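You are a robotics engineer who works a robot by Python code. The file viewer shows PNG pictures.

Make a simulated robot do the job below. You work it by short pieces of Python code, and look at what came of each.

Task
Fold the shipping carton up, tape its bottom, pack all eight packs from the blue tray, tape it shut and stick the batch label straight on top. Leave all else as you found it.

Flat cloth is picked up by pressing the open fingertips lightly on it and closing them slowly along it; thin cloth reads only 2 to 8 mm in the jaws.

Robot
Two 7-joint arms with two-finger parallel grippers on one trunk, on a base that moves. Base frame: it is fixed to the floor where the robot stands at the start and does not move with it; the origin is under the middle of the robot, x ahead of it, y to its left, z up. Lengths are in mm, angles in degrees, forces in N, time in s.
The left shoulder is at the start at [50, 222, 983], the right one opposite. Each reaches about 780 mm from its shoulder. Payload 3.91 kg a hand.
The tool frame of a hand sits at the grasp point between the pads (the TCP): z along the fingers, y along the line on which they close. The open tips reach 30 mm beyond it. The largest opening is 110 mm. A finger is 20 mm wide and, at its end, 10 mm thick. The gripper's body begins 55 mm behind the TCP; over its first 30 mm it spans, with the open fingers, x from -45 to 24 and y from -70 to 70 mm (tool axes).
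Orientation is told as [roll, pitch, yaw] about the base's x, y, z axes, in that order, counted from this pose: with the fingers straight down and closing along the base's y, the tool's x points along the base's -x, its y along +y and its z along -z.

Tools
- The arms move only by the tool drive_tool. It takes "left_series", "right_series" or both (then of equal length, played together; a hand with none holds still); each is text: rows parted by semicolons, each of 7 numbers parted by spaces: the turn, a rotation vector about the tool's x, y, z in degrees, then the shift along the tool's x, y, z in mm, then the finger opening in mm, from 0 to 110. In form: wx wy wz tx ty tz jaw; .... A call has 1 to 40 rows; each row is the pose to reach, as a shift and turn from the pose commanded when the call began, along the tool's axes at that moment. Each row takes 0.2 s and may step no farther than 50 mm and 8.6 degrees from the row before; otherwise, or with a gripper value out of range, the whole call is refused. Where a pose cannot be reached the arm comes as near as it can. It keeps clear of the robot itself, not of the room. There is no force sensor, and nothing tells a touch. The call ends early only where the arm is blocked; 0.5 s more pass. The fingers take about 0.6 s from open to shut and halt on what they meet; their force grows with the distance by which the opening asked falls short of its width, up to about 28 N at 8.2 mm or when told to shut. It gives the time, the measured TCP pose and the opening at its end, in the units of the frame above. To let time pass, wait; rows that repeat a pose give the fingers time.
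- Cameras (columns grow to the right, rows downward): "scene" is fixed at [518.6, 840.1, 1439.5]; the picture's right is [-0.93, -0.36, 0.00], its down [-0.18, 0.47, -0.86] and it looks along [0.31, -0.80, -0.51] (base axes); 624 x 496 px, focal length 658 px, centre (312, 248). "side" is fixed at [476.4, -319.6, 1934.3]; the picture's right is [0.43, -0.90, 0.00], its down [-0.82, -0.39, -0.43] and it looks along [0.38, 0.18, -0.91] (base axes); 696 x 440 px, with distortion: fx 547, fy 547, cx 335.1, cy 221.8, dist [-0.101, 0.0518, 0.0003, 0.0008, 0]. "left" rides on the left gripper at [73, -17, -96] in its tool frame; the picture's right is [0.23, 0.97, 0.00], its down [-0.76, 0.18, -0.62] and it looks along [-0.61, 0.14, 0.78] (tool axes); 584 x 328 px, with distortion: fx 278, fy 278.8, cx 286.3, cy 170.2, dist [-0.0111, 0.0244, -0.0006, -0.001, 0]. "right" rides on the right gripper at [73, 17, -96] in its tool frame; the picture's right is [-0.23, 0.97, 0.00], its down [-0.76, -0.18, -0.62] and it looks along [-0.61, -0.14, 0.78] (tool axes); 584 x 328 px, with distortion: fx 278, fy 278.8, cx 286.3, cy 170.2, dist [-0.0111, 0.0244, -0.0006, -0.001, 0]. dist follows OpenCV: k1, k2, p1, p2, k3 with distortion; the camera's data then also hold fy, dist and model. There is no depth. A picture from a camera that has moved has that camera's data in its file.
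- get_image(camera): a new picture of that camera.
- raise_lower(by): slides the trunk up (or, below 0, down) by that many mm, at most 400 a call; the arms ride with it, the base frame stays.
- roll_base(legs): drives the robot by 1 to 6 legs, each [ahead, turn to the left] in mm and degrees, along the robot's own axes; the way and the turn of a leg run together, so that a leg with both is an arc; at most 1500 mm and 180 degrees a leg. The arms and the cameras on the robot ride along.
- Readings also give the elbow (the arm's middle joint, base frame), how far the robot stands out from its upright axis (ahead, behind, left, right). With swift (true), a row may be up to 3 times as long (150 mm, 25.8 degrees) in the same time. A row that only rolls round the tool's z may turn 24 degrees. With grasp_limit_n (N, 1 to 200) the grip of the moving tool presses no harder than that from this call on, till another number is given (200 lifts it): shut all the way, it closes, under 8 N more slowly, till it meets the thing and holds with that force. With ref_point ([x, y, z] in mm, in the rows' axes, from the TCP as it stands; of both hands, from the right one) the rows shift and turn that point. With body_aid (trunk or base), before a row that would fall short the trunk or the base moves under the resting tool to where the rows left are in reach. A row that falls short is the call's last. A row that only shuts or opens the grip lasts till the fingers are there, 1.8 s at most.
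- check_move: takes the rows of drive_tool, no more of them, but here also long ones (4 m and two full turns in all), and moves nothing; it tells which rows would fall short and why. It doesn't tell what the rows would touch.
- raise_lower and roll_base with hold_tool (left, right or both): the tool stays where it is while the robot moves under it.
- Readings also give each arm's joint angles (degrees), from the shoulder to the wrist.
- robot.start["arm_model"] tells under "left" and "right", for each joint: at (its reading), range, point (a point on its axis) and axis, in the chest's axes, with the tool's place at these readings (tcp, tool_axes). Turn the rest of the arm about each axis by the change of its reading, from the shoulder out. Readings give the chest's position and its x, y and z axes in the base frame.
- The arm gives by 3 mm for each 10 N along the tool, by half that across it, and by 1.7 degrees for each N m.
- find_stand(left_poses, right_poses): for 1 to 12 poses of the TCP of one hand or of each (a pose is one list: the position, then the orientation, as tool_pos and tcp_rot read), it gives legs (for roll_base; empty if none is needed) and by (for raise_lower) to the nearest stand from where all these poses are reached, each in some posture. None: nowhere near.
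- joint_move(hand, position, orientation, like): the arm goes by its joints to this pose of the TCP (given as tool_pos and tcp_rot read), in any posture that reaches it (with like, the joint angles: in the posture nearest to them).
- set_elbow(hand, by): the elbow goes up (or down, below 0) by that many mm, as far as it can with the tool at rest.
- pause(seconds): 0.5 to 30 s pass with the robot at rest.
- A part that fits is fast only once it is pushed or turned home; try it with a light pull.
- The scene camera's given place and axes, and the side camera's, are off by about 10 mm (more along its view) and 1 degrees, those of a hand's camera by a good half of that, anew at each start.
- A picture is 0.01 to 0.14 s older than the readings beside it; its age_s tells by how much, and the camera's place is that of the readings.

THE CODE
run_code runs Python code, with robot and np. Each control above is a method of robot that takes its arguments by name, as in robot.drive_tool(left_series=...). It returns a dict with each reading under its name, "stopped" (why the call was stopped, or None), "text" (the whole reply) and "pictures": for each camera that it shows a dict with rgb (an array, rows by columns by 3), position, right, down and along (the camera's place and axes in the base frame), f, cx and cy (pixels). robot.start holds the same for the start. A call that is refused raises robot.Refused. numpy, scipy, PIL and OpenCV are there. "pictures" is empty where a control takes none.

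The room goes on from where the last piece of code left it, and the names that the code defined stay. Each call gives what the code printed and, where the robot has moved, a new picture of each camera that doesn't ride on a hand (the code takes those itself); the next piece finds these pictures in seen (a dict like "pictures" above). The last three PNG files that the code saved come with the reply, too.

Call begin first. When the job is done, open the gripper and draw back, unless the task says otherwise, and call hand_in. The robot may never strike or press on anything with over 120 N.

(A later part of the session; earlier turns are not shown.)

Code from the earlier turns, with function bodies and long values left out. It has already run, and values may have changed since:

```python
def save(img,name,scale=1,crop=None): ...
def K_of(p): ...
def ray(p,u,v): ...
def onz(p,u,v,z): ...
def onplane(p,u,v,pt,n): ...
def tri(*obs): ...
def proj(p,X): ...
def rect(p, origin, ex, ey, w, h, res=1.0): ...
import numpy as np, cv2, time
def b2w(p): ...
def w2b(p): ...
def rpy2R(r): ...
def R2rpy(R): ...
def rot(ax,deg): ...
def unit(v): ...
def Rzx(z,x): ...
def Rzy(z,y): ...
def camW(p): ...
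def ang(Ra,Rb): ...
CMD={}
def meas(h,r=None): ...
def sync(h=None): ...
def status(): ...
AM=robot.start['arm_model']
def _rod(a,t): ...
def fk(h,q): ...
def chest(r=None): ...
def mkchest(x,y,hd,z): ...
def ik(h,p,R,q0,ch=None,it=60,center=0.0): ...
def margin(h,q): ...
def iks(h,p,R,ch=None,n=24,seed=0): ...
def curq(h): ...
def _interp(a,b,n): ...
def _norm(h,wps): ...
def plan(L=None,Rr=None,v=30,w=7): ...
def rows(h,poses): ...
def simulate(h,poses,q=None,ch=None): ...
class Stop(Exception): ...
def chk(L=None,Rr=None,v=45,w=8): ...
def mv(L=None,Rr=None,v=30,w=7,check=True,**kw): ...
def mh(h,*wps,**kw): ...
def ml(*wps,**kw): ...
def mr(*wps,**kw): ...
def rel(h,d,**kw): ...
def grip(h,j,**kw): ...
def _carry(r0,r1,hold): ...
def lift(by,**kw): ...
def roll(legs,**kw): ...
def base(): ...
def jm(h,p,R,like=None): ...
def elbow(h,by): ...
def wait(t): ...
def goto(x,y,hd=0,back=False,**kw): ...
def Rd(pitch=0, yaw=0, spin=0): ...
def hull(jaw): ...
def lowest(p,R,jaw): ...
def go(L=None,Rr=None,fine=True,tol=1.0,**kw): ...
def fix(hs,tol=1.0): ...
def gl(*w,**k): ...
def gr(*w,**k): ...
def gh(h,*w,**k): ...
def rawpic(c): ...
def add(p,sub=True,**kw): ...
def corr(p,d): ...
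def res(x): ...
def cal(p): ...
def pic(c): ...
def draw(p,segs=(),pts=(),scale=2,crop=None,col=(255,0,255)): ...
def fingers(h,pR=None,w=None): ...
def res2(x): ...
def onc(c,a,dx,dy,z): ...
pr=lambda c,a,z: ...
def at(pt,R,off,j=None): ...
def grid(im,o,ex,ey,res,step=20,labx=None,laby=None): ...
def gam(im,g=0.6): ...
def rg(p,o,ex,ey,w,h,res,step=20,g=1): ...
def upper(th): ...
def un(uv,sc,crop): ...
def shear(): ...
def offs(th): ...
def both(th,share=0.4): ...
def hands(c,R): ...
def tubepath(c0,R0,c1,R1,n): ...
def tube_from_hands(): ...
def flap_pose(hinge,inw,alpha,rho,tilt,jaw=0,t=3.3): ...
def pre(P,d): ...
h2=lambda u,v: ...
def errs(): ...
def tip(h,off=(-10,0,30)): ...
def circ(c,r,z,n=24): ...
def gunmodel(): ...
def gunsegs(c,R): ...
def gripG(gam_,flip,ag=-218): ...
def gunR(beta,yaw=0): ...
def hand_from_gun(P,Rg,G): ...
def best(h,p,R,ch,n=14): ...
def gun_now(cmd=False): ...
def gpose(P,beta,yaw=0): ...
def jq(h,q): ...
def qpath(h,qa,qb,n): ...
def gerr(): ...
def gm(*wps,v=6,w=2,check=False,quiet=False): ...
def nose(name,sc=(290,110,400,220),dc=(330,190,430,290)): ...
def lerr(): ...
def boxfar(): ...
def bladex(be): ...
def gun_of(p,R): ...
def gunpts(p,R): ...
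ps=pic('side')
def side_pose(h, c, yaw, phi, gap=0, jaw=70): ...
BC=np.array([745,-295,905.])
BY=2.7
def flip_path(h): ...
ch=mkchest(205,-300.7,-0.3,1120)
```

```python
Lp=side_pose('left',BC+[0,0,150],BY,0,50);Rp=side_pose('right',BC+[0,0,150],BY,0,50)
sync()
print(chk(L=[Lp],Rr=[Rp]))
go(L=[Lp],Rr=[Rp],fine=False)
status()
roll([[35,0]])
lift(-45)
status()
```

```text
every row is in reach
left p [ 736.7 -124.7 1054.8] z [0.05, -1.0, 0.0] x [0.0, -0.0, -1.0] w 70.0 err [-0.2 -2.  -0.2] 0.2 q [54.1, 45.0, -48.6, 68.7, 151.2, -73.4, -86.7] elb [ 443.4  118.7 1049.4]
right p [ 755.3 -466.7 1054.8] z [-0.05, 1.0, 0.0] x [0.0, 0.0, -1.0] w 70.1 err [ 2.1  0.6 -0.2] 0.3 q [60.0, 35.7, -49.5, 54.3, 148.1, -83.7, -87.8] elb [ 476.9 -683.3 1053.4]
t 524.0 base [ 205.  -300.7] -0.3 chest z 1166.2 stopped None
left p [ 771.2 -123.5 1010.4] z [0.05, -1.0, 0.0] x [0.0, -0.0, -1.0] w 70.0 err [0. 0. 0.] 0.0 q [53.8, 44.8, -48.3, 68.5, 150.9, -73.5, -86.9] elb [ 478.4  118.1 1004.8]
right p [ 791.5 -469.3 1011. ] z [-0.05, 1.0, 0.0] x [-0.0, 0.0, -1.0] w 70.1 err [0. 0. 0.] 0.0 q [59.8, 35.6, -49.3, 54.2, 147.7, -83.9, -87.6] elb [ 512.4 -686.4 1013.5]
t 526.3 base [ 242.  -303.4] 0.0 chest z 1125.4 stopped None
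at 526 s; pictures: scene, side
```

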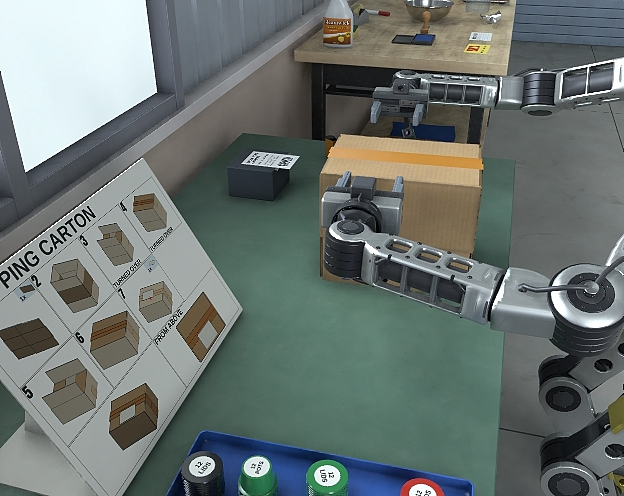

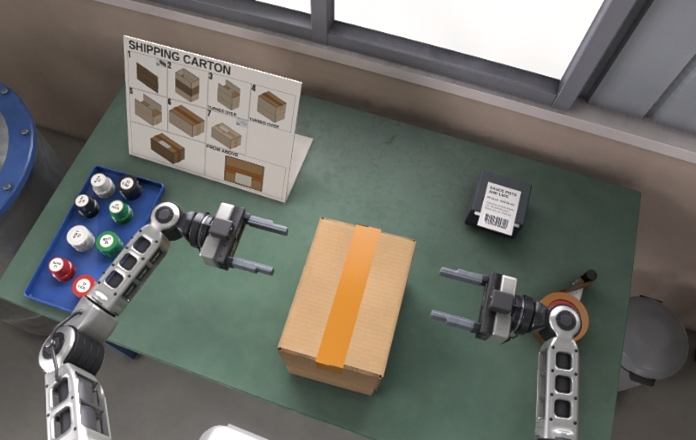

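```python
def flip_path(h):
    W=[side_pose(h,BC,BY,0,40),side_pose(h,BC,BY,0,-4),side_pose(h,BC+[0,0,100],BY,0,-4)]
    for ph in range(-30,-181,-30): W.append(side_pose(h,BC+[0,0,100],BY,ph,-4))
    W.append(side_pose(h,[735,-272,868],0,-180,-4)); W.append(side_pose(h,[735,-272,868],0,-180,20))
    return W
sync()
WL,WR=flip_path('left'),flip_path('right')
print(chk(L=WL,Rr=WR))
for h,W in [('left',WL),('right',WR)]:
    q=np.array(curq(h))
    for w in W:
        r=ik(h,w[0],w[1],q,chest(),center=0.0); q=r[0]
        print(h,np.round(w[0]),[np.round(x,1) for x in r])
```

```text
left hand would fall short: row 31, 32, 33, 34, 35, 36 (row 31: joint 7 at its end (1 is at the shoulder); short by 2.0 mm and 69.0 degrees; another posture of the arm reaches the last pose; with body_aid the robot looks for a place from which the rows are in reach)
left [ 737. -133.  905.] [array([  41.2,   43.3,  -48.9,   67.6,  151. ,  -72.9, -100.1]), np.float64(0.0), array([451.1, 112.1, 963.5])]
left [ 739. -177.  905.] [array([ 41.6,  39.9, -50.4,  70.8, 149.1, -66.8, -98.7]), np.float64(0.0), array([459.3,  98.1, 956. ])]
left [ 739. -177. 1005.] [array([ 48.9,  46.2, -49.3,  83. , 149.7, -61.5, -85.1]), np.float64(0.0), array([463.8, 123.1, 992.7])]
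left [ 739. -177. 1005.] [array([ 52.6,  48.1, -55.7,  83. , 154.9, -60. , -58.4]), np.float64(0.0), array([ 466.2,  129.4, 1006.3])]
left [ 739. -177. 1005.] [array([ 56.6,  49.7, -62.3,  83. , 160.1, -58.7, -31.8]), np.float64(0.0), array([ 468.8,  134.4, 1019.8])]
left [ 739. -177. 1005.] [array([ 58.9,  50.4, -66. ,  83. , 163. , -58.2,  -3.7]), np.float64(0.1), array([ 470.4,  136.6, 1027.3])]
left [ 739. -177. 1005.] [array([ 58.9,  50.4, -66. ,  83. , 163. , -58.2,  26.2]), np.float64(0.1), array([ 470.4,  136.6, 1027.3])]
left [ 739. -177. 1005.] [array([ 58.9,  50.4, -66. ,  83. , 163. , -58.2,  56.2]), np.float64(0.2), array([ 470.4,  136.6, 1027.3])]
left [ 739. -177. 1005.] [array([ 58.9,  50.4, -66. ,  83. , 163. , -58.2,  86.2]), np.float64(0.2), array([ 470.4,  136.6, 1027.3])]
left [ 735. -154.  868.] [array([ 48.2,  40.9, -66.4,  60.4, 161.7, -73.6,  69.4]), np.float64(0.0), array([473.6,  99.6, 973.2])]
left [ 735. -130.  868.] [array([ 48.4,  42.1, -66.1,  57.7, 162.1, -77.4,  68.9]), np.float64(0.0), array([471.2, 104.8, 976.6])]
right [ 753. -457.  905.] [array([ 47.1,  35.5, -49.8,  56.3, 147.1, -81.6, -99.6]), np.float64(0.0), array([ 481.6, -685.8,  963.8])]
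right [ 751. -413.  905.] [array([ 46.4,  32.9, -50.9,  60.9, 145.8, -75.1, -98.2]), np.float64(0.0), array([ 484.4, -674.2,  956.2])]
right [ 751. -413. 1005.] [array([ 52.7,  38.9, -49.5,  74.1, 146.9, -69.6, -84.5]), np.float64(0.0), array([ 488.3, -700.8,  989.6])]
right [ 751. -413. 1005.] [array([ 55.8,  40.7, -55.5,  74.1, 151.9, -68. , -57.4]), np.float64(0.0), array([ 490.3, -707.4, 1001.9])]
right [ 751. -413. 1005.] [array([ 59.1,  42.3, -61.7,  74. , 157. , -66.7, -30.3]), np.float64(0.0), array([ 492.6, -712.8, 1014.5])]
right [ 751. -413. 1005.] [array([ 62.7,  43.5, -68.1,  74. , 162.1, -65.7,  -3.4]), np.float64(0.0), array([ 495.2, -717.1, 1027.2])]
right [ 751. -413. 1005.] [array([ 63.4,  43.7, -69.2,  74. , 163. , -65.5,  26. ]), np.float64(0.0), array([ 495.7, -717.7, 1029.5])]
right [ 751. -413. 1005.] [array([ 63.4,  43.7, -69.2,  74. , 163. , -65.5,  56. ]), np.float64(0.1), array([ 495.7, -717.6, 1029.4])]
right [ 751. -413. 1005.] [array([ 63.4,  43.7, -69.2,  74. , 163. , -65.5,  86. ]), np.float64(0.1), array([ 495.7, -717.6, 1029.4])]
right [ 735. -390.  868.] [array([ 49.9,  36. , -70.4,  64. , 162.5, -64.9,  69.4]), np.float64(0.0), array([ 485.5, -685.5,  968.3])]
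right [ 735. -414.  868.] [array([ 49.8,  38. , -70. ,  62.7, 163. , -68.1,  69. ]), np.float64(0.0), array([ 481. , -694.1,  971.8])]
at 526 s; pictures: scene, side
```

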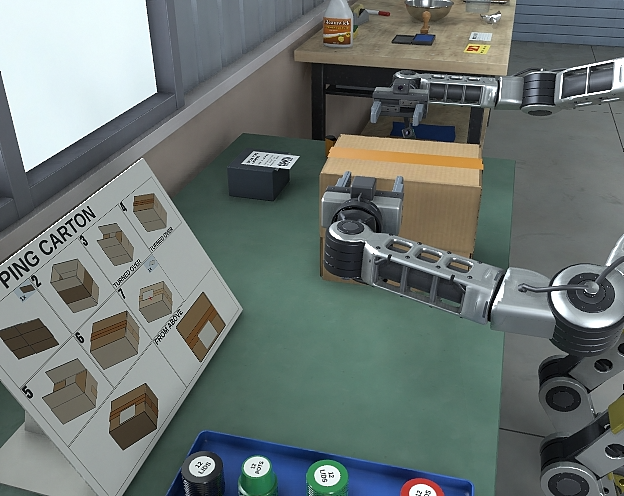

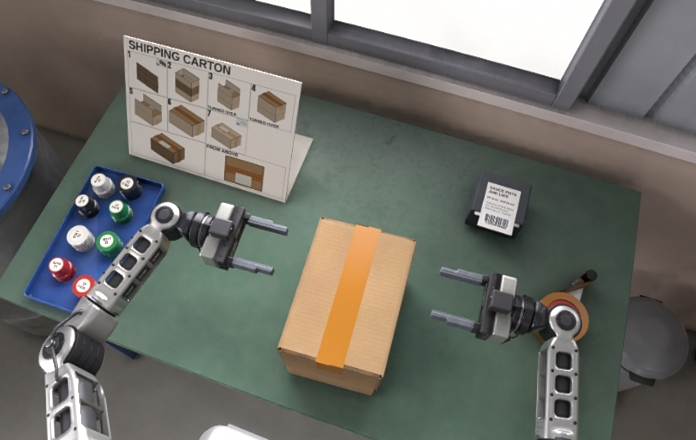

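```python
def sp2(c,yaw,phi,gap): return dict(L=[side_pose('left',c,yaw,phi,gap)],Rr=[side_pose('right',c,yaw,phi,gap)])
go(**sp2(BC,BY,0,35),fine=False,v=25)
go(**sp2(BC,BY,0,6),v=10)
status()
def tipgap():
    l=meas('left');r=meas('right')
    a=l[0]+l[1][:,2]*30;b=r[0]+r[1][:,2]*30
    return np.round(a,1),np.round(b,1),round(float(np.linalg.norm(a-b)),1)
print(tipgap())
pl=pic('left');pr_=pic('right')
save(np.hstack([pl['rgb'],pr_['rgb']]),'lr.png',1.3)
```

```text
left p [ 738.9 -168.4  903.2] z [0.04, -1.0, 0.0] x [0.01, -0.0, -1.0] w 70.0 err [ 0.  -1.7 -1.8] 0.4 q [36.0, 36.5, -37.9, 70.9, 139.0, -71.3, -93.5] elb [449.7  86.9 932.5]
right p [ 750.9 -423.2  906.3] z [-0.05, 1.0, -0.0] x [0.01, -0.0, -1.0] w 70.1 err [-0.2  0.2  1.3] 0.6 q [43.2, 31.2, -41.7, 60.9, 138.2, -78.8, -94.7] elb [ 480.  -666.5  942. ]
t 529.5 base [ 242.  -303.4] 0.0 chest z 1123.0 stopped None
(array([ 740.3, -198.3,  903.2]), array([ 749.3, -393.3,  906.2]), 195.1)
at 529 s; pictures: scene, side, lr.png
```

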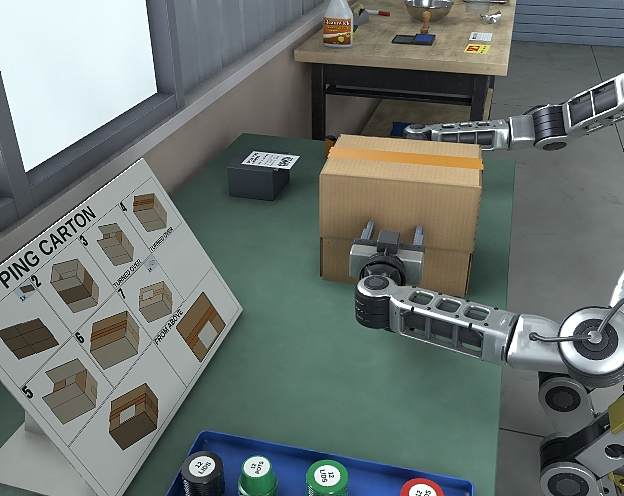

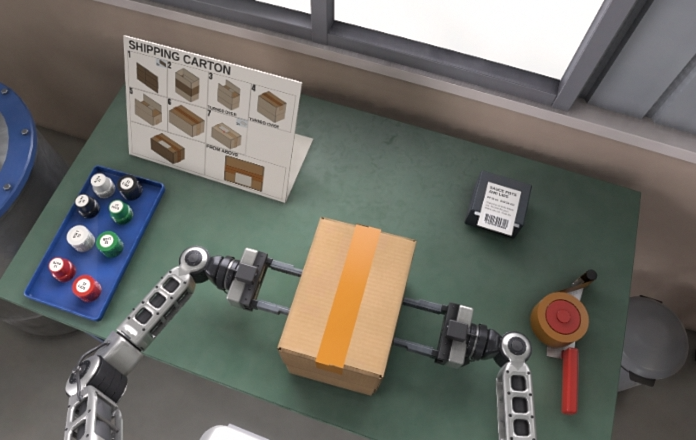

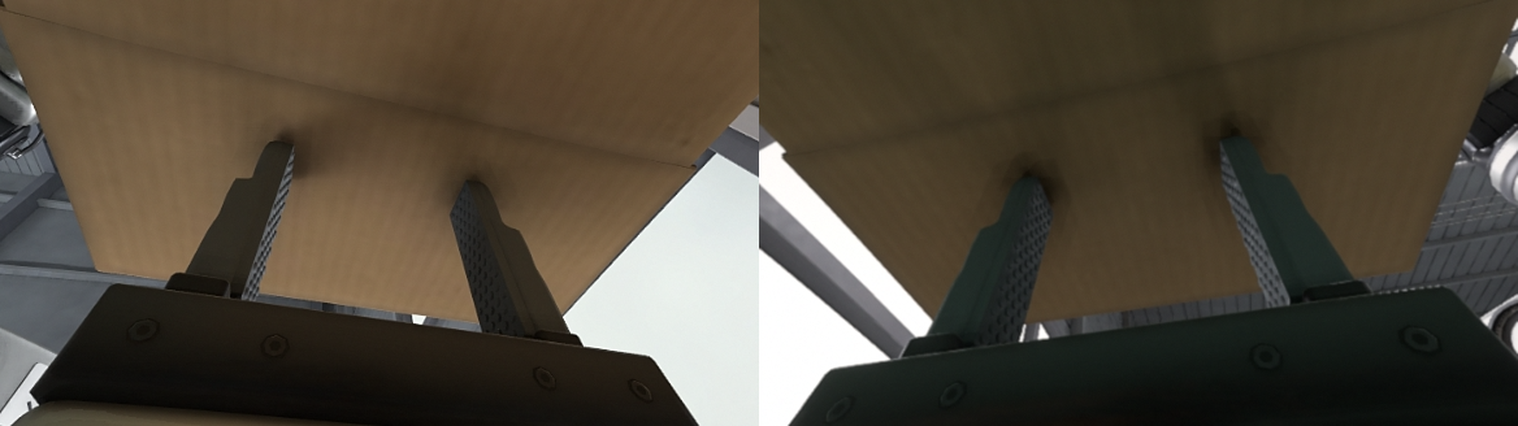

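```python
for g in [2,-1,-4]:
    mv(**sp2(BC,BY,0,g),v=2,check=False)
    print(g,185+2*g,tipgap())
status()
```

```text
2 189 (array([ 740.9, -202.5,  904. ]), array([ 747.4, -388.5,  905.9]), 186.1)
-1 183 (array([ 740.7, -202.6,  904. ]), array([ 747. , -388.4,  905.9]), 185.9)
-4 177 (array([ 741.3, -203. ,  904. ]), array([ 747.6, -388.7,  905.9]), 185.9)
left p [ 739.9 -173.   904. ] z [0.05, -1.0, -0.0] x [0.01, 0.0, -1.0] w 70.1 err [ 0.5  3.6 -1. ] 0.3 q [36.0, 36.1, -37.9, 71.4, 138.5, -70.7, -93.1] elb [451.9  83.1 930.5]
right p [ 749.  -418.7  906. ] z [-0.05, 1.0, -0.0] x [0.01, -0.0, -1.0] w 70.1 err [-1.5 -5.3  1. ] 0.4 q [42.9, 31.0, -41.5, 61.6, 137.9, -78.1, -94.4] elb [ 478.2 -668.5  940.4]
t 531.8 base [ 242.  -303.4] 0.0 chest z 1123.0 stopped None
at 532 s; pictures: scene, side
```

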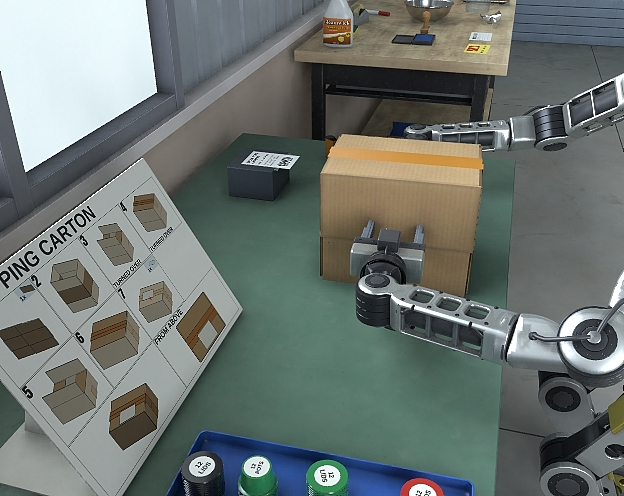

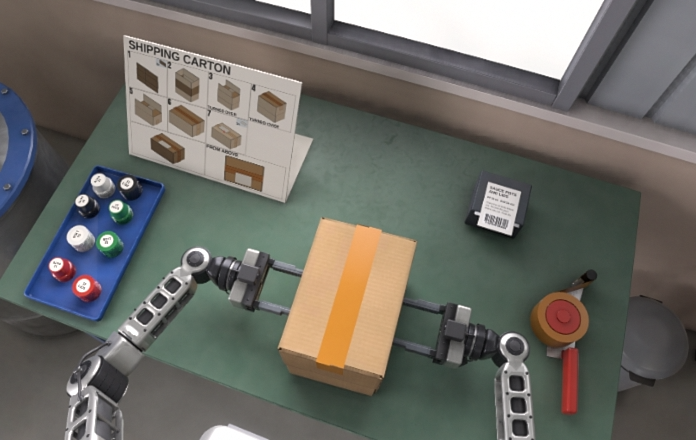

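```python
lift(20); print(tipgap())
pc=pic('scene')
lift(80); print(tipgap())
status(); print(CMD['left'][0],CMD['right'][0])
save(pc['rgb'],'s.png',2,(280,100,560,340))
```

```text
(array([ 739.9, -202.6,  924.1]), array([ 749.3, -390.1,  924.4]), 187.8)
(array([ 740.8, -202.8, 1004. ]), array([ 750.4, -389.7, 1003.5]), 187.2)
left p [ 739.3 -172.8 1004. ] z [0.05, -1.0, -0.0] x [0.0, 0.0, -1.0] w 70.1 err [0. 0. 0.] 0.0 q [36.6, 36.7, -39.2, 71.5, 139.7, -70.1, -93.4] elb [ 451.6   86.4 1031.9]
right p [ 751.8 -419.7 1003.8] z [-0.05, 1.0, -0.01] x [0.01, -0.01, -1.0] w 70.1 err [0. 0. 0.] 0.0 q [43.6, 31.7, -43.1, 62.0, 139.2, -77.5, -94.5] elb [ 482.  -670.1 1042.3]
t 534.3 base [ 242.  -303.4] 0.0 chest z 1220.0 stopped None
[ 739.3 -172.8 1004. ] [ 751.8 -419.7 1003.8]
at 534 s; pictures: scene, side, s.png
```

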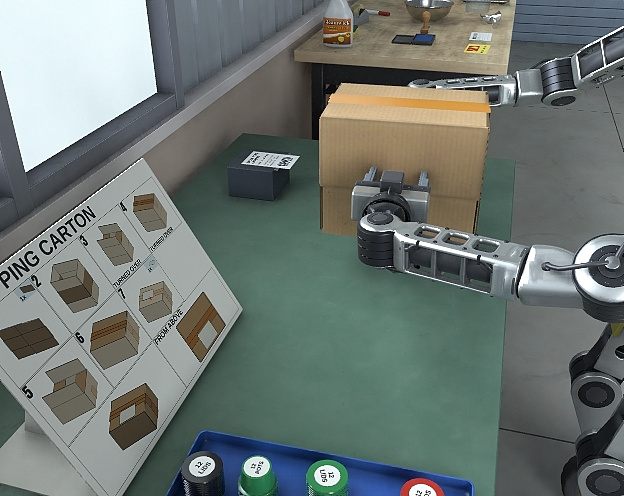

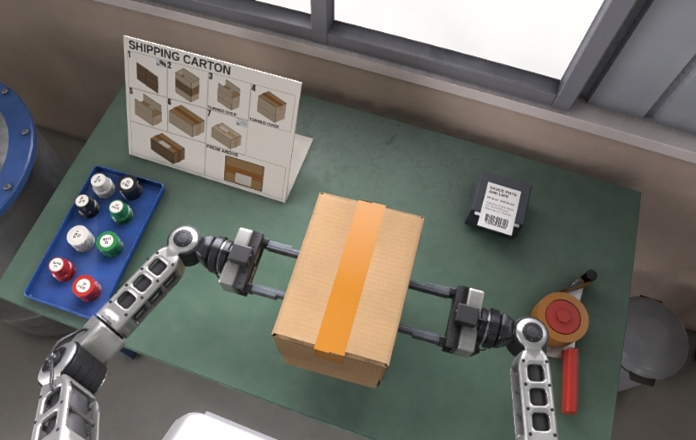

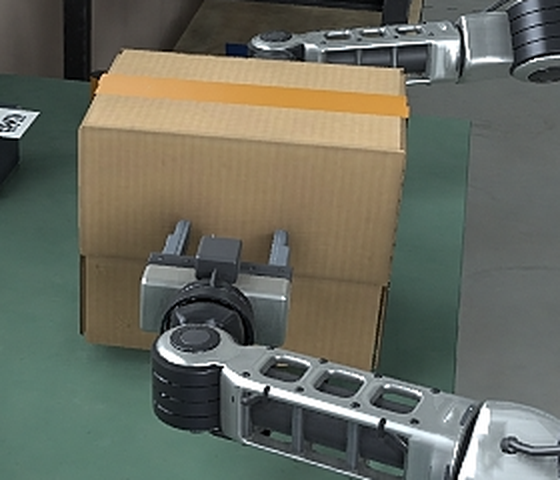

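```python
BC2=BC+[0,0,99]
for h in ['left','right']:
    w=side_pose(h,BC2,BY,0,-3.5); CMD[h]=(w[0],w[1])
mv(**sp2(BC2,BY,-30,-4),w=3,check=False); print(tipgap())
pc=pic('scene'); save(pc['rgb'],'s.png',2,(280,50,560,340))
mv(**sp2(BC2,BY,-90,-4),w=4,check=False); print(tipgap())
status()
```

```text
(array([ 740.5, -203.2, 1002.4]), array([ 750.6, -390.2, 1004.1]), 187.3)
(array([ 740.6, -202.8, 1003. ]), array([ 750.8, -390.1, 1003.6]), 187.6)
left p [ 739.2 -172.8 1002.9] z [0.05, -1.0, 0.0] x [-1.0, -0.05, -0.01] w 70.1 err [-0.2  3.8 -1.1] 0.3 q [38.5, 38.3, -43.7, 71.3, 143.8, -68.8, -5.8] elb [ 454.7   93.4 1042.1]
right p [ 752.1 -420.1 1003.8] z [-0.04, 1.0, -0.01] x [-1.0, -0.04, -0.01] w 70.1 err [ 1.5 -6.7 -0.2] 0.5 q [44.6, 32.6, -46.1, 61.7, 142.0, -76.4, -6.2] elb [ 480.9 -672.5 1048.9]
t 540.3 base [ 242.  -303.4] 0.0 chest z 1220.7 stopped None
at 540 s; pictures: scene, side, s.png
```

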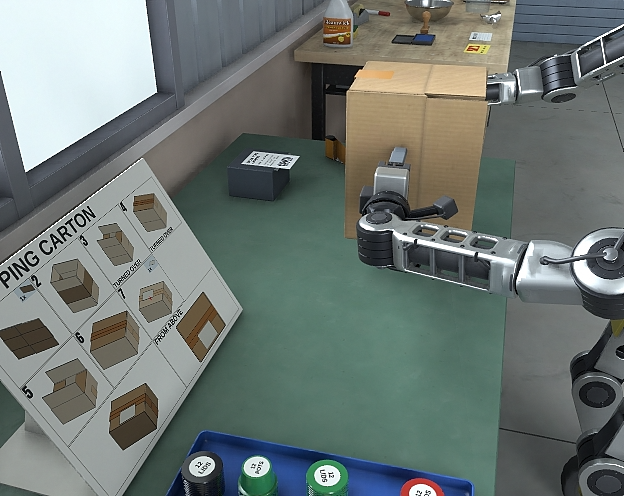

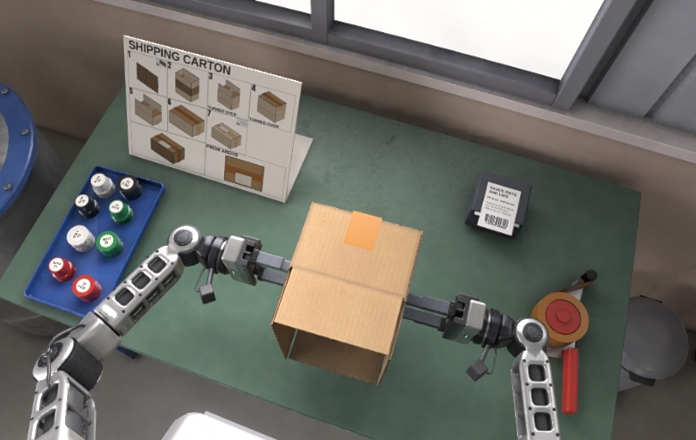

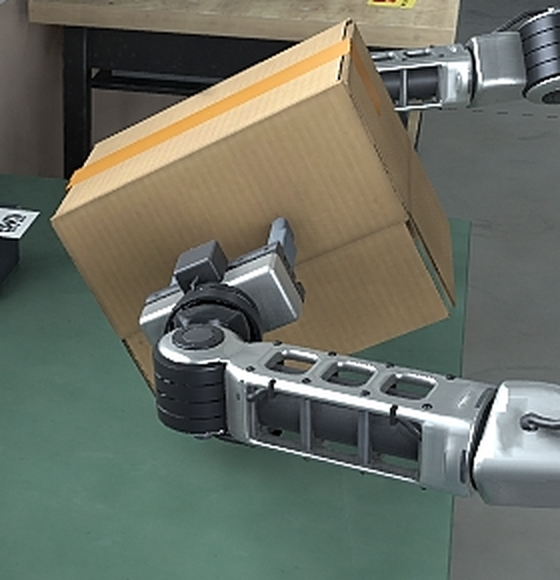

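```python
ps1=pic('side')
mv(**sp2(BC2,BY,-160,-4),w=4,check=False); print(tipgap())
mv(**sp2(BC2,BY,-225,-4),w=4,check=False); print(tipgap())
status()
ps=pic('side');pc=pic('scene')
save(ps['rgb'],'d.png',4,(250,160,450,400)); save(pc['rgb'],'s.png',3,(280,30,560,300))
```

```text
(array([ 739.7, -203.9, 1002.9]), array([ 750. , -390.6, 1004.2]), 187.0)
(array([ 739.8, -203.5, 1004. ]), array([ 748.6, -390.2, 1005.4]), 186.9)
left p [ 738.5 -173.5 1003.8] z [0.04, -1.0, 0.01] x [0.7, 0.04, 0.71] w 70.1 err [-0.9  3.1 -0.2] 0.6 q [38.6, 38.2, -44.1, 70.8, 144.2, -69.0, 128.5] elb [ 455.2   90.5 1043.3]
right p [ 749.9 -420.2 1005.7] z [-0.04, 1.0, -0.01] x [0.7, 0.04, 0.71] w 70.1 err [-0.7 -6.8  1.7] 0.8 q [44.8, 32.9, -47.0, 61.6, 142.6, -76.3, 128.1] elb [ 479.1 -674.3 1049.9]
t 548.1 base [ 242.  -303.4] 0.0 chest z 1223.2 stopped None
at 548 s; pictures: scene, side, d.png, s.png
```

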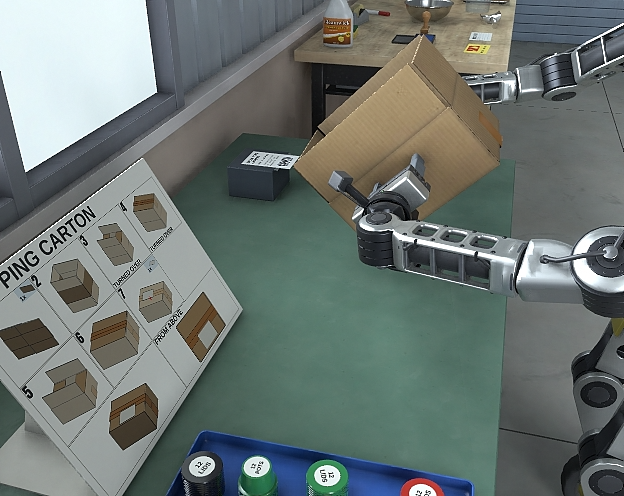

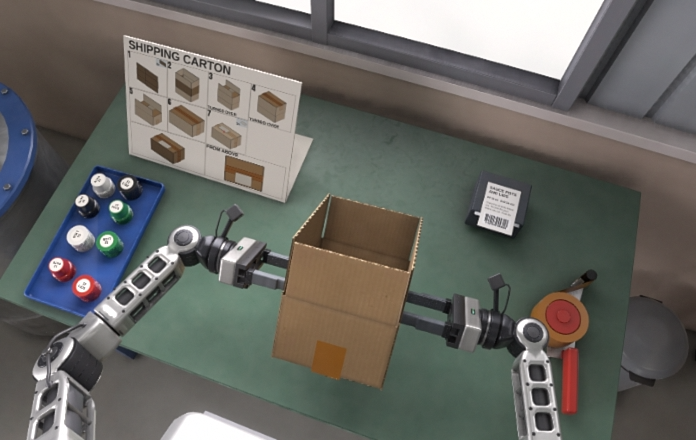

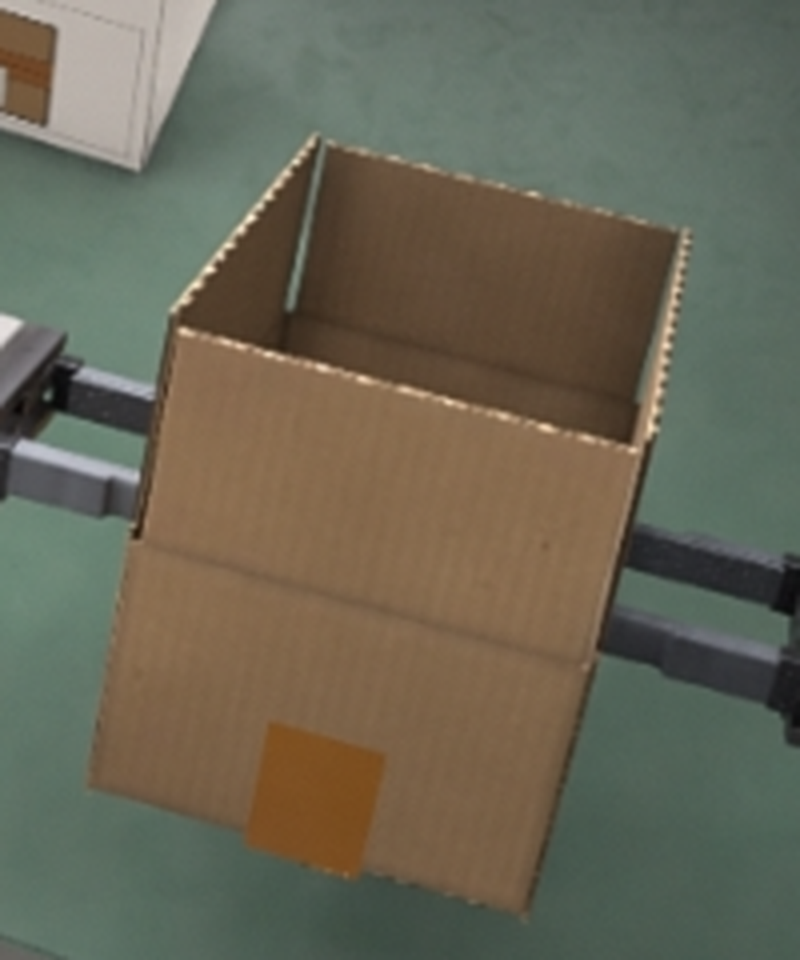

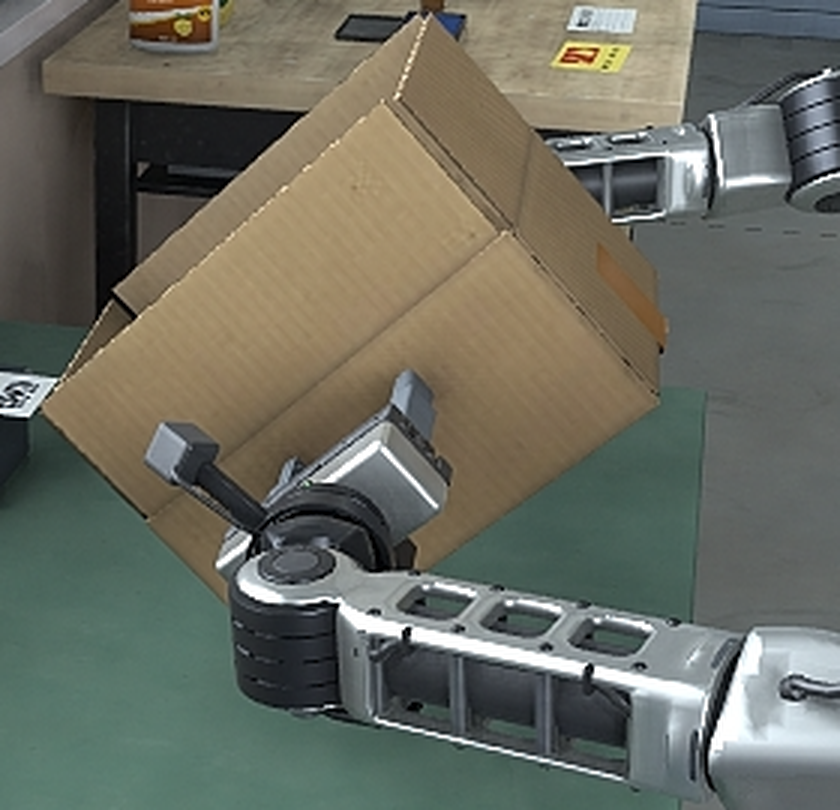

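```python
mv(**sp2(BC2,BY,-180,-4),w=4,check=False); print(tipgap())
BC3=np.array([720,-225,1004.])
print(chk(**sp2(BC3,0,-180,-4)))
mv(**sp2(BC3,0,-180,-4),v=8,w=1,check=False); print(tipgap()); errs()
keep={h:CMD[h] for h in ['left','right']}
z0=(meas('left')[0][2]+meas('right')[0][2])/2
lift(-110)
z1=(meas('left')[0][2]+meas('right')[0][2])/2
for h in keep: CMD[h]=(keep[h][0]+[0,0,z1-z0],keep[h][1])
print(tipgap()); status()
pc=pic('scene'); save(pc['rgb'],'s.png',3,(280,100,560,370))
```

```text
(array([ 740.4, -203.1, 1004.1]), array([ 749.2, -390. , 1005.8]), 187.1)
every row is in reach
(array([ 719.4, -133.8, 1005.1]), array([ 719. , -321.5, 1004. ]), 187.7)
(array([ 719.6, -133.4,  895.6]), array([ 720.1, -319.8,  895.4]), 186.4)
left p [ 719.5 -103.4  895.6] z [0.0, -1.0, 0.0] x [-0.0, 0.0, 1.0] w 70.1 err [-0.5  3.1  0.6] 0.2 q [33.7, 41.8, -33.3, 68.0, 141.2, -82.2, 84.9] elb [434.  109.  930.3]
right p [ 720.1 -349.8  895.6] z [0.0, 1.0, -0.01] x [-0.0, 0.01, 1.0] w 70.1 err [ 0.1 -6.3  0.6] 0.5 q [35.3, 28.7, -40.4, 77.5, 131.1, -63.5, 91.6] elb [ 454.3 -655.6  901.2]
t 555.3 base [ 242.  -303.4] 0.0 chest z 1112.0 stopped None
at 555 s; pictures: scene, side, s.png
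```

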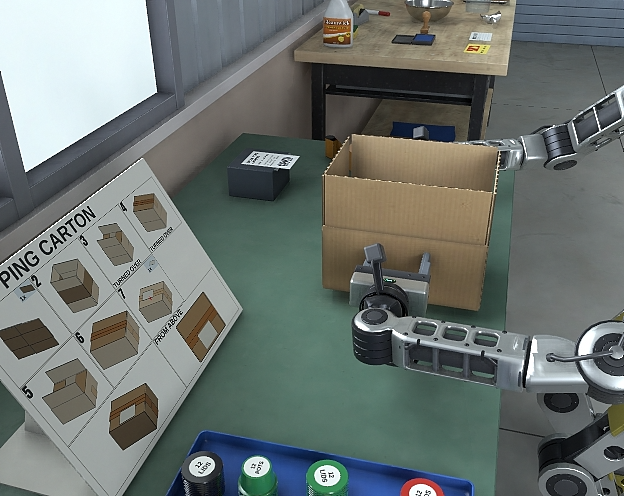

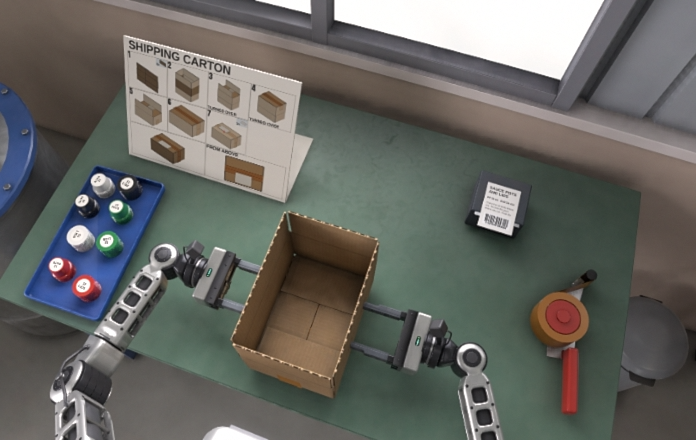

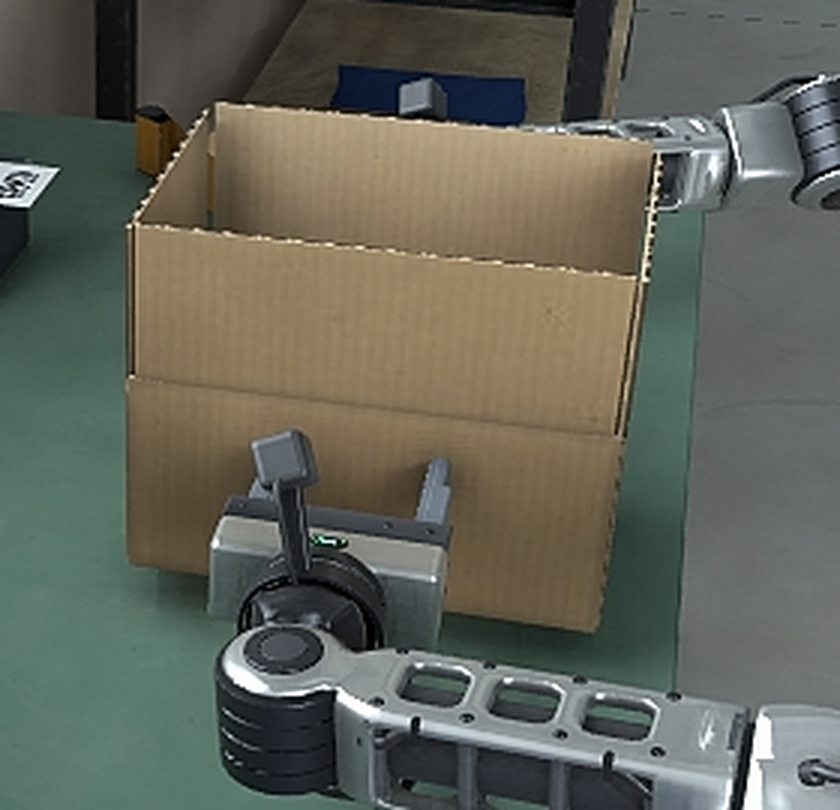

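```python
for z in [876,871,868,866]:
    mv(**sp2([720,-225,z],0,-180,-4),v=4,check=False); print(z,tipgap())
mv(**sp2([720,-225,868],0,-180,3),v=2,check=False); print(tipgap())
mv(**sp2([720,-225,875],0,-180,20),v=8,check=False); print(tipgap())
go(**sp2([700,-225,1080],0,-180,30),v=25,fine=False)
status()
pc=pic('scene'); save(pc['rgb'],'s.png',3,(280,100,560,370))
```

```text
876 (array([ 718.8, -132.7,  875.3]), array([ 720.9, -320.8,  874.9]), 188.1)
871 (array([ 717.9, -132.3,  870.6]), array([ 720. , -320.8,  869.7]), 188.5)
868 (array([ 718.2, -134.4,  869.6]), array([ 719.3, -320.7,  868.4]), 186.3)
866 (array([ 718.1, -134.7,  869.5]), array([ 719. , -321. ,  868.6]), 186.2)
(array([ 718.4, -133. ,  867.6]), array([ 718.3, -320.7,  869.1]), 187.7)
(array([ 719.1, -116.3,  873.9]), array([ 718. , -338.2,  876.6]), 221.9)
left p [ 698.5  -71.7 1079.6] z [0.0, -1.0, -0.0] x [-0.0, -0.0, 1.0] w 70.0 err [-1.5  0.8 -0.4] 0.1 q [42.0, 53.5, -23.1, 86.2, 146.2, -79.6, 110.8] elb [427.8 151.1 987.2]
right p [ 700.2 -377.3 1078.7] z [0.0, 1.0, -0.0] x [0.0, 0.0, 1.0] w 70.1 err [ 0.2  0.2 -1.3] 0.2 q [48.3, 40.4, -36.3, 98.1, 133.3, -57.6, 119.6] elb [ 473.  -709.6  972.2]
t 563.2 base [ 242.  -303.4] 0.0 chest z 1111.8 stopped None
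at 563 s; pictures: scene, side, s.png
```

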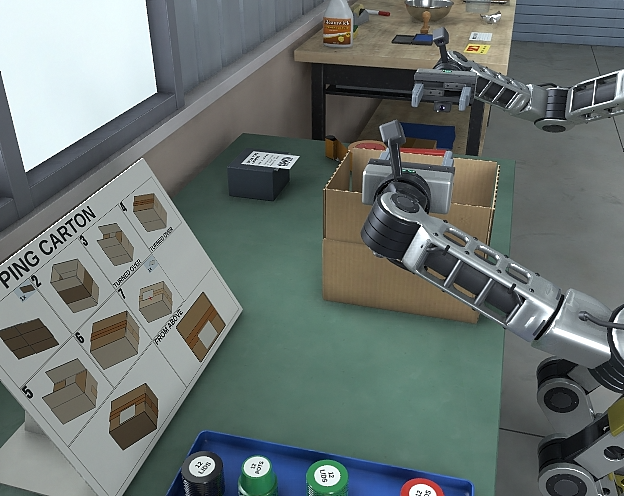

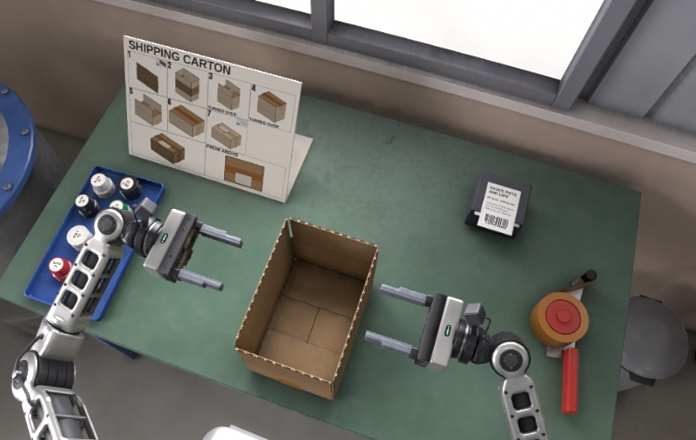

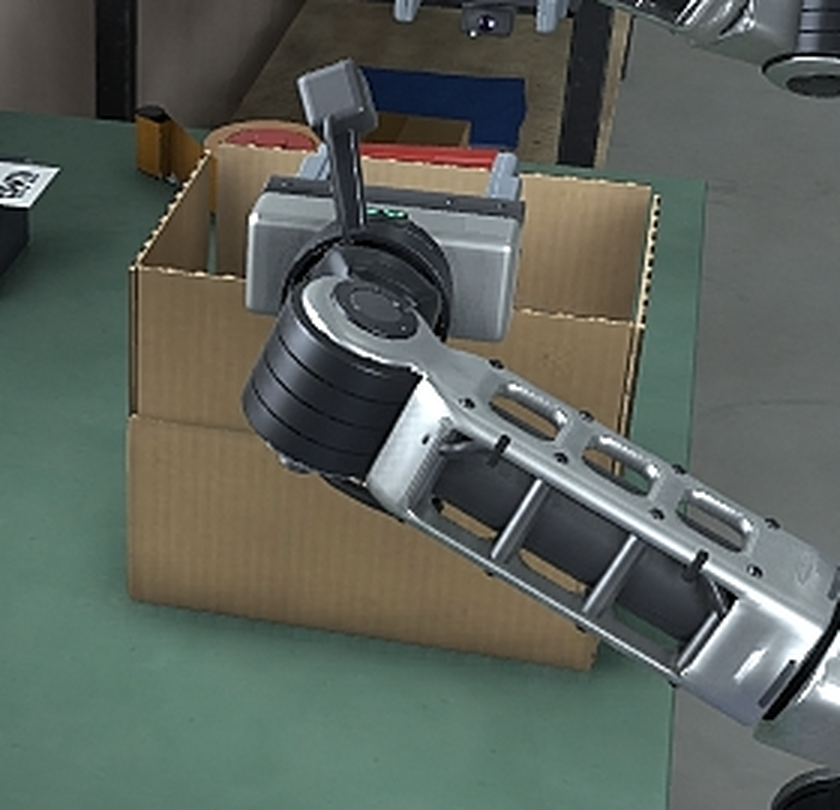

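```python
lift(100)
Lp=(np.array([600,0,1120.]),Rd(10,0,0),60);Rp=(np.array([600,-560,1120.]),Rd(10,0,0),60)
sync();print(chk(L=[Lp],Rr=[Rp]))
go(L=[Lp],Rr=[Rp],fine=False)
status()
ps=pic('side')
for nm,uv in dict(redL=(87,286),redP=(59,267),whL=(78,236),grL=(108,242),grP=(119,207),blP=(84,202),whP=(98,181),blL=(128,183)).items():
    print(nm,np.round(onz(ps,*uv,850)))
save(ps['rgb'],'d.png',5,(10,150,190,330))
```

```text
every row is in reach
left p [ 601.     1.4 1124.4] z [0.17, 0.0, -0.98] x [-0.98, 0.0, -0.17] w 60.0 err [1.  1.4 4.4] 0.2 q [72.9, 73.0, -49.0, 125.6, 92.3, -106.6, 50.2] elb [ 390.   199.8 1197. ]
right p [ 598.3 -559.6 1121.8] z [0.18, -0.0, -0.98] x [-0.98, 0.0, -0.18] w 59.5 err [-1.7  0.4  1.8] 0.4 q [78.9, 65.0, -55.9, 128.0, 91.9, -107.2, 60.6] elb [ 430.2 -789.1 1195.8]
t 569.5 base [ 242.  -303.4] 0.0 chest z 1213.0 stopped None
redL [623. 244. 850.]
redP [641. 325. 850.]
whL [719. 322. 850.]
grL [728. 250. 850.]
grP [812. 268. 850.]
blP [798. 352. 850.]
whP [856. 348. 850.]
blL [874. 278. 850.]
at 570 s; pictures: scene, side, d.png
```

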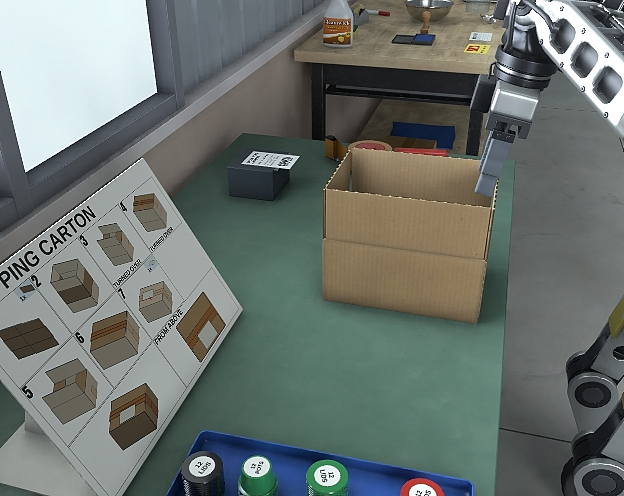

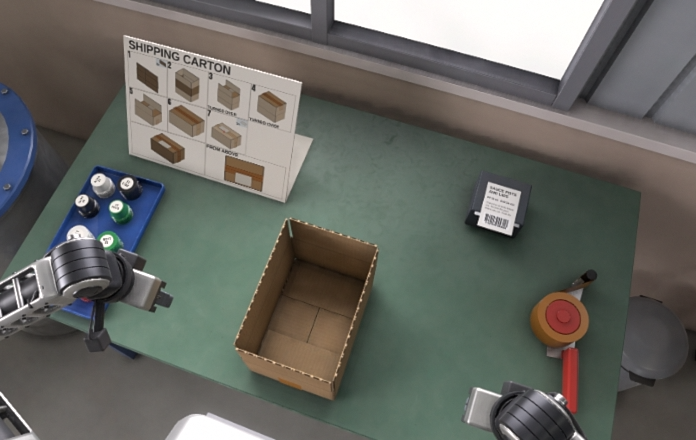

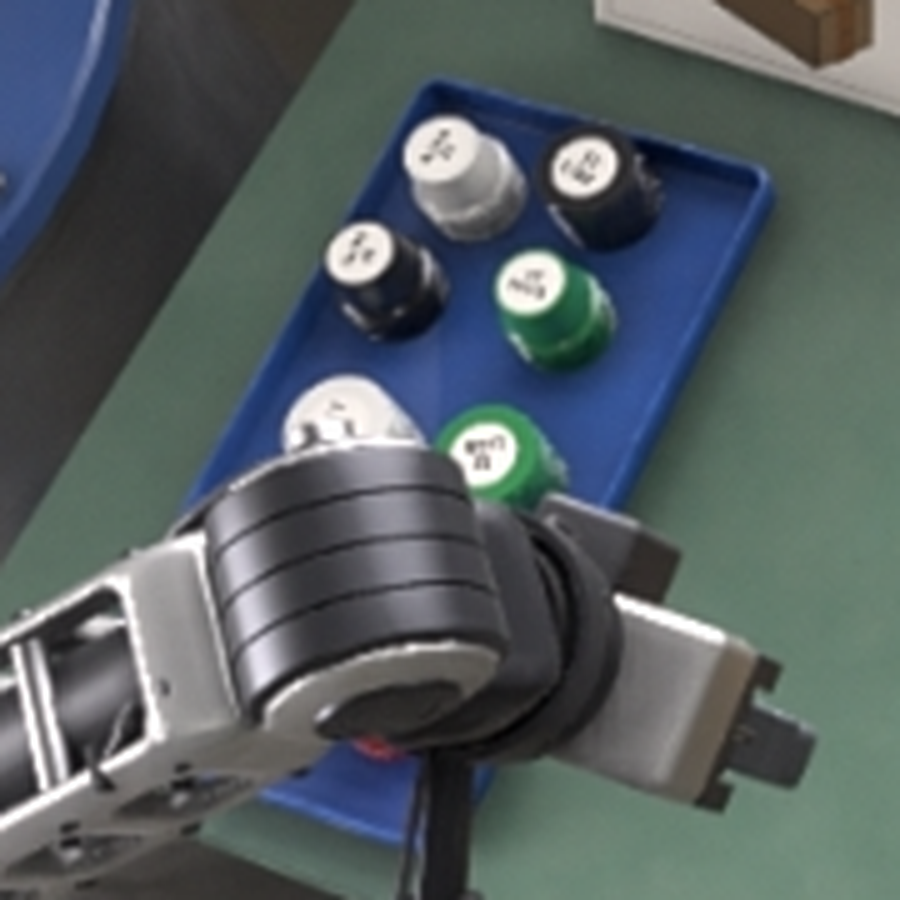

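```python
roll([[-150,0],[0,-60],[-245,0],[0,60]])
print(base())
b=base()
goto(290,-90,0)
status()
```

```text
[-31.1 -87.   -0.2]
left p [ 655.   211.4 1123.2] z [0.18, -0.0, -0.98] x [-0.98, -0.0, -0.18] w 60.0 err [0. 0. 0.] 0.0 q [72.7, 73.2, -49.0, 125.8, 92.4, -106.5, 50.3] elb [ 446.6  408.5 1196.2]
right p [ 657.2 -347.7 1121.9] z [0.18, -0.0, -0.98] x [-0.98, 0.0, -0.18] w 59.5 err [0. 0. 0.] 0.0 q [78.9, 64.9, -55.7, 127.9, 92.0, -107.2, 60.7] elb [ 489.1 -574.2 1197.1]
t 581.0 base [297.2 -91.5] -0.1 chest z 1212.3 stopped None
at 581 s; pictures: scene, side
```

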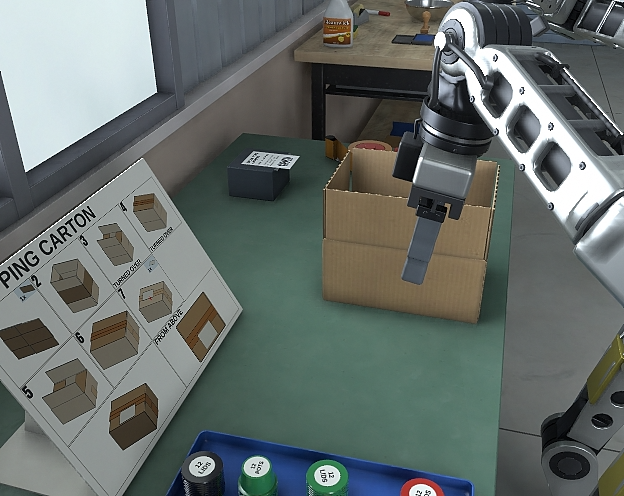

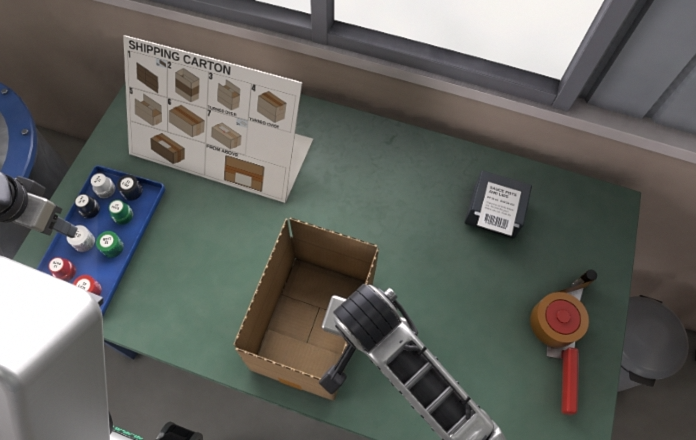

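```python
lift(-50)
TP=[]
for p_,R_ in [([630,290,990],Rd(-3,0,0)),([740,300,990],Rd(-3,0,0)),([800,310,990],Rd(0,0,0))]:
    gl((np.array(p_,float),R_,110),fine=False); TP.append(pic('left'))
for i,p in enumerate(TP): save(p['rgb'],f't{i}.png',2)
status()
```

```text
left p [801.  304.8 988.9] z [-0.0, -0.0, -1.0] x [-1.0, -0.0, 0.0] w 109.9 err [ 1.  -5.2 -1.1] 0.2 q [73.4, 55.7, -60.5, 75.6, 77.1, -102.7, 16.3] elb [ 527.4  371.2 1121.3]
right p [ 655.4 -347.6 1070.6] z [0.18, -0.0, -0.98] x [-0.98, 0.0, -0.18] w 59.5 err [-0.2  0.1 -0.2] 0.0 q [79.0, 65.0, -55.8, 127.9, 92.1, -107.2, 60.7] elb [ 486.7 -575.3 1148.2]
t 585.9 base [297.5 -91.5] -0.1 chest z 1163.4 stopped None
at 586 s; pictures: scene, side, t0.png, t1.png, t2.png
```

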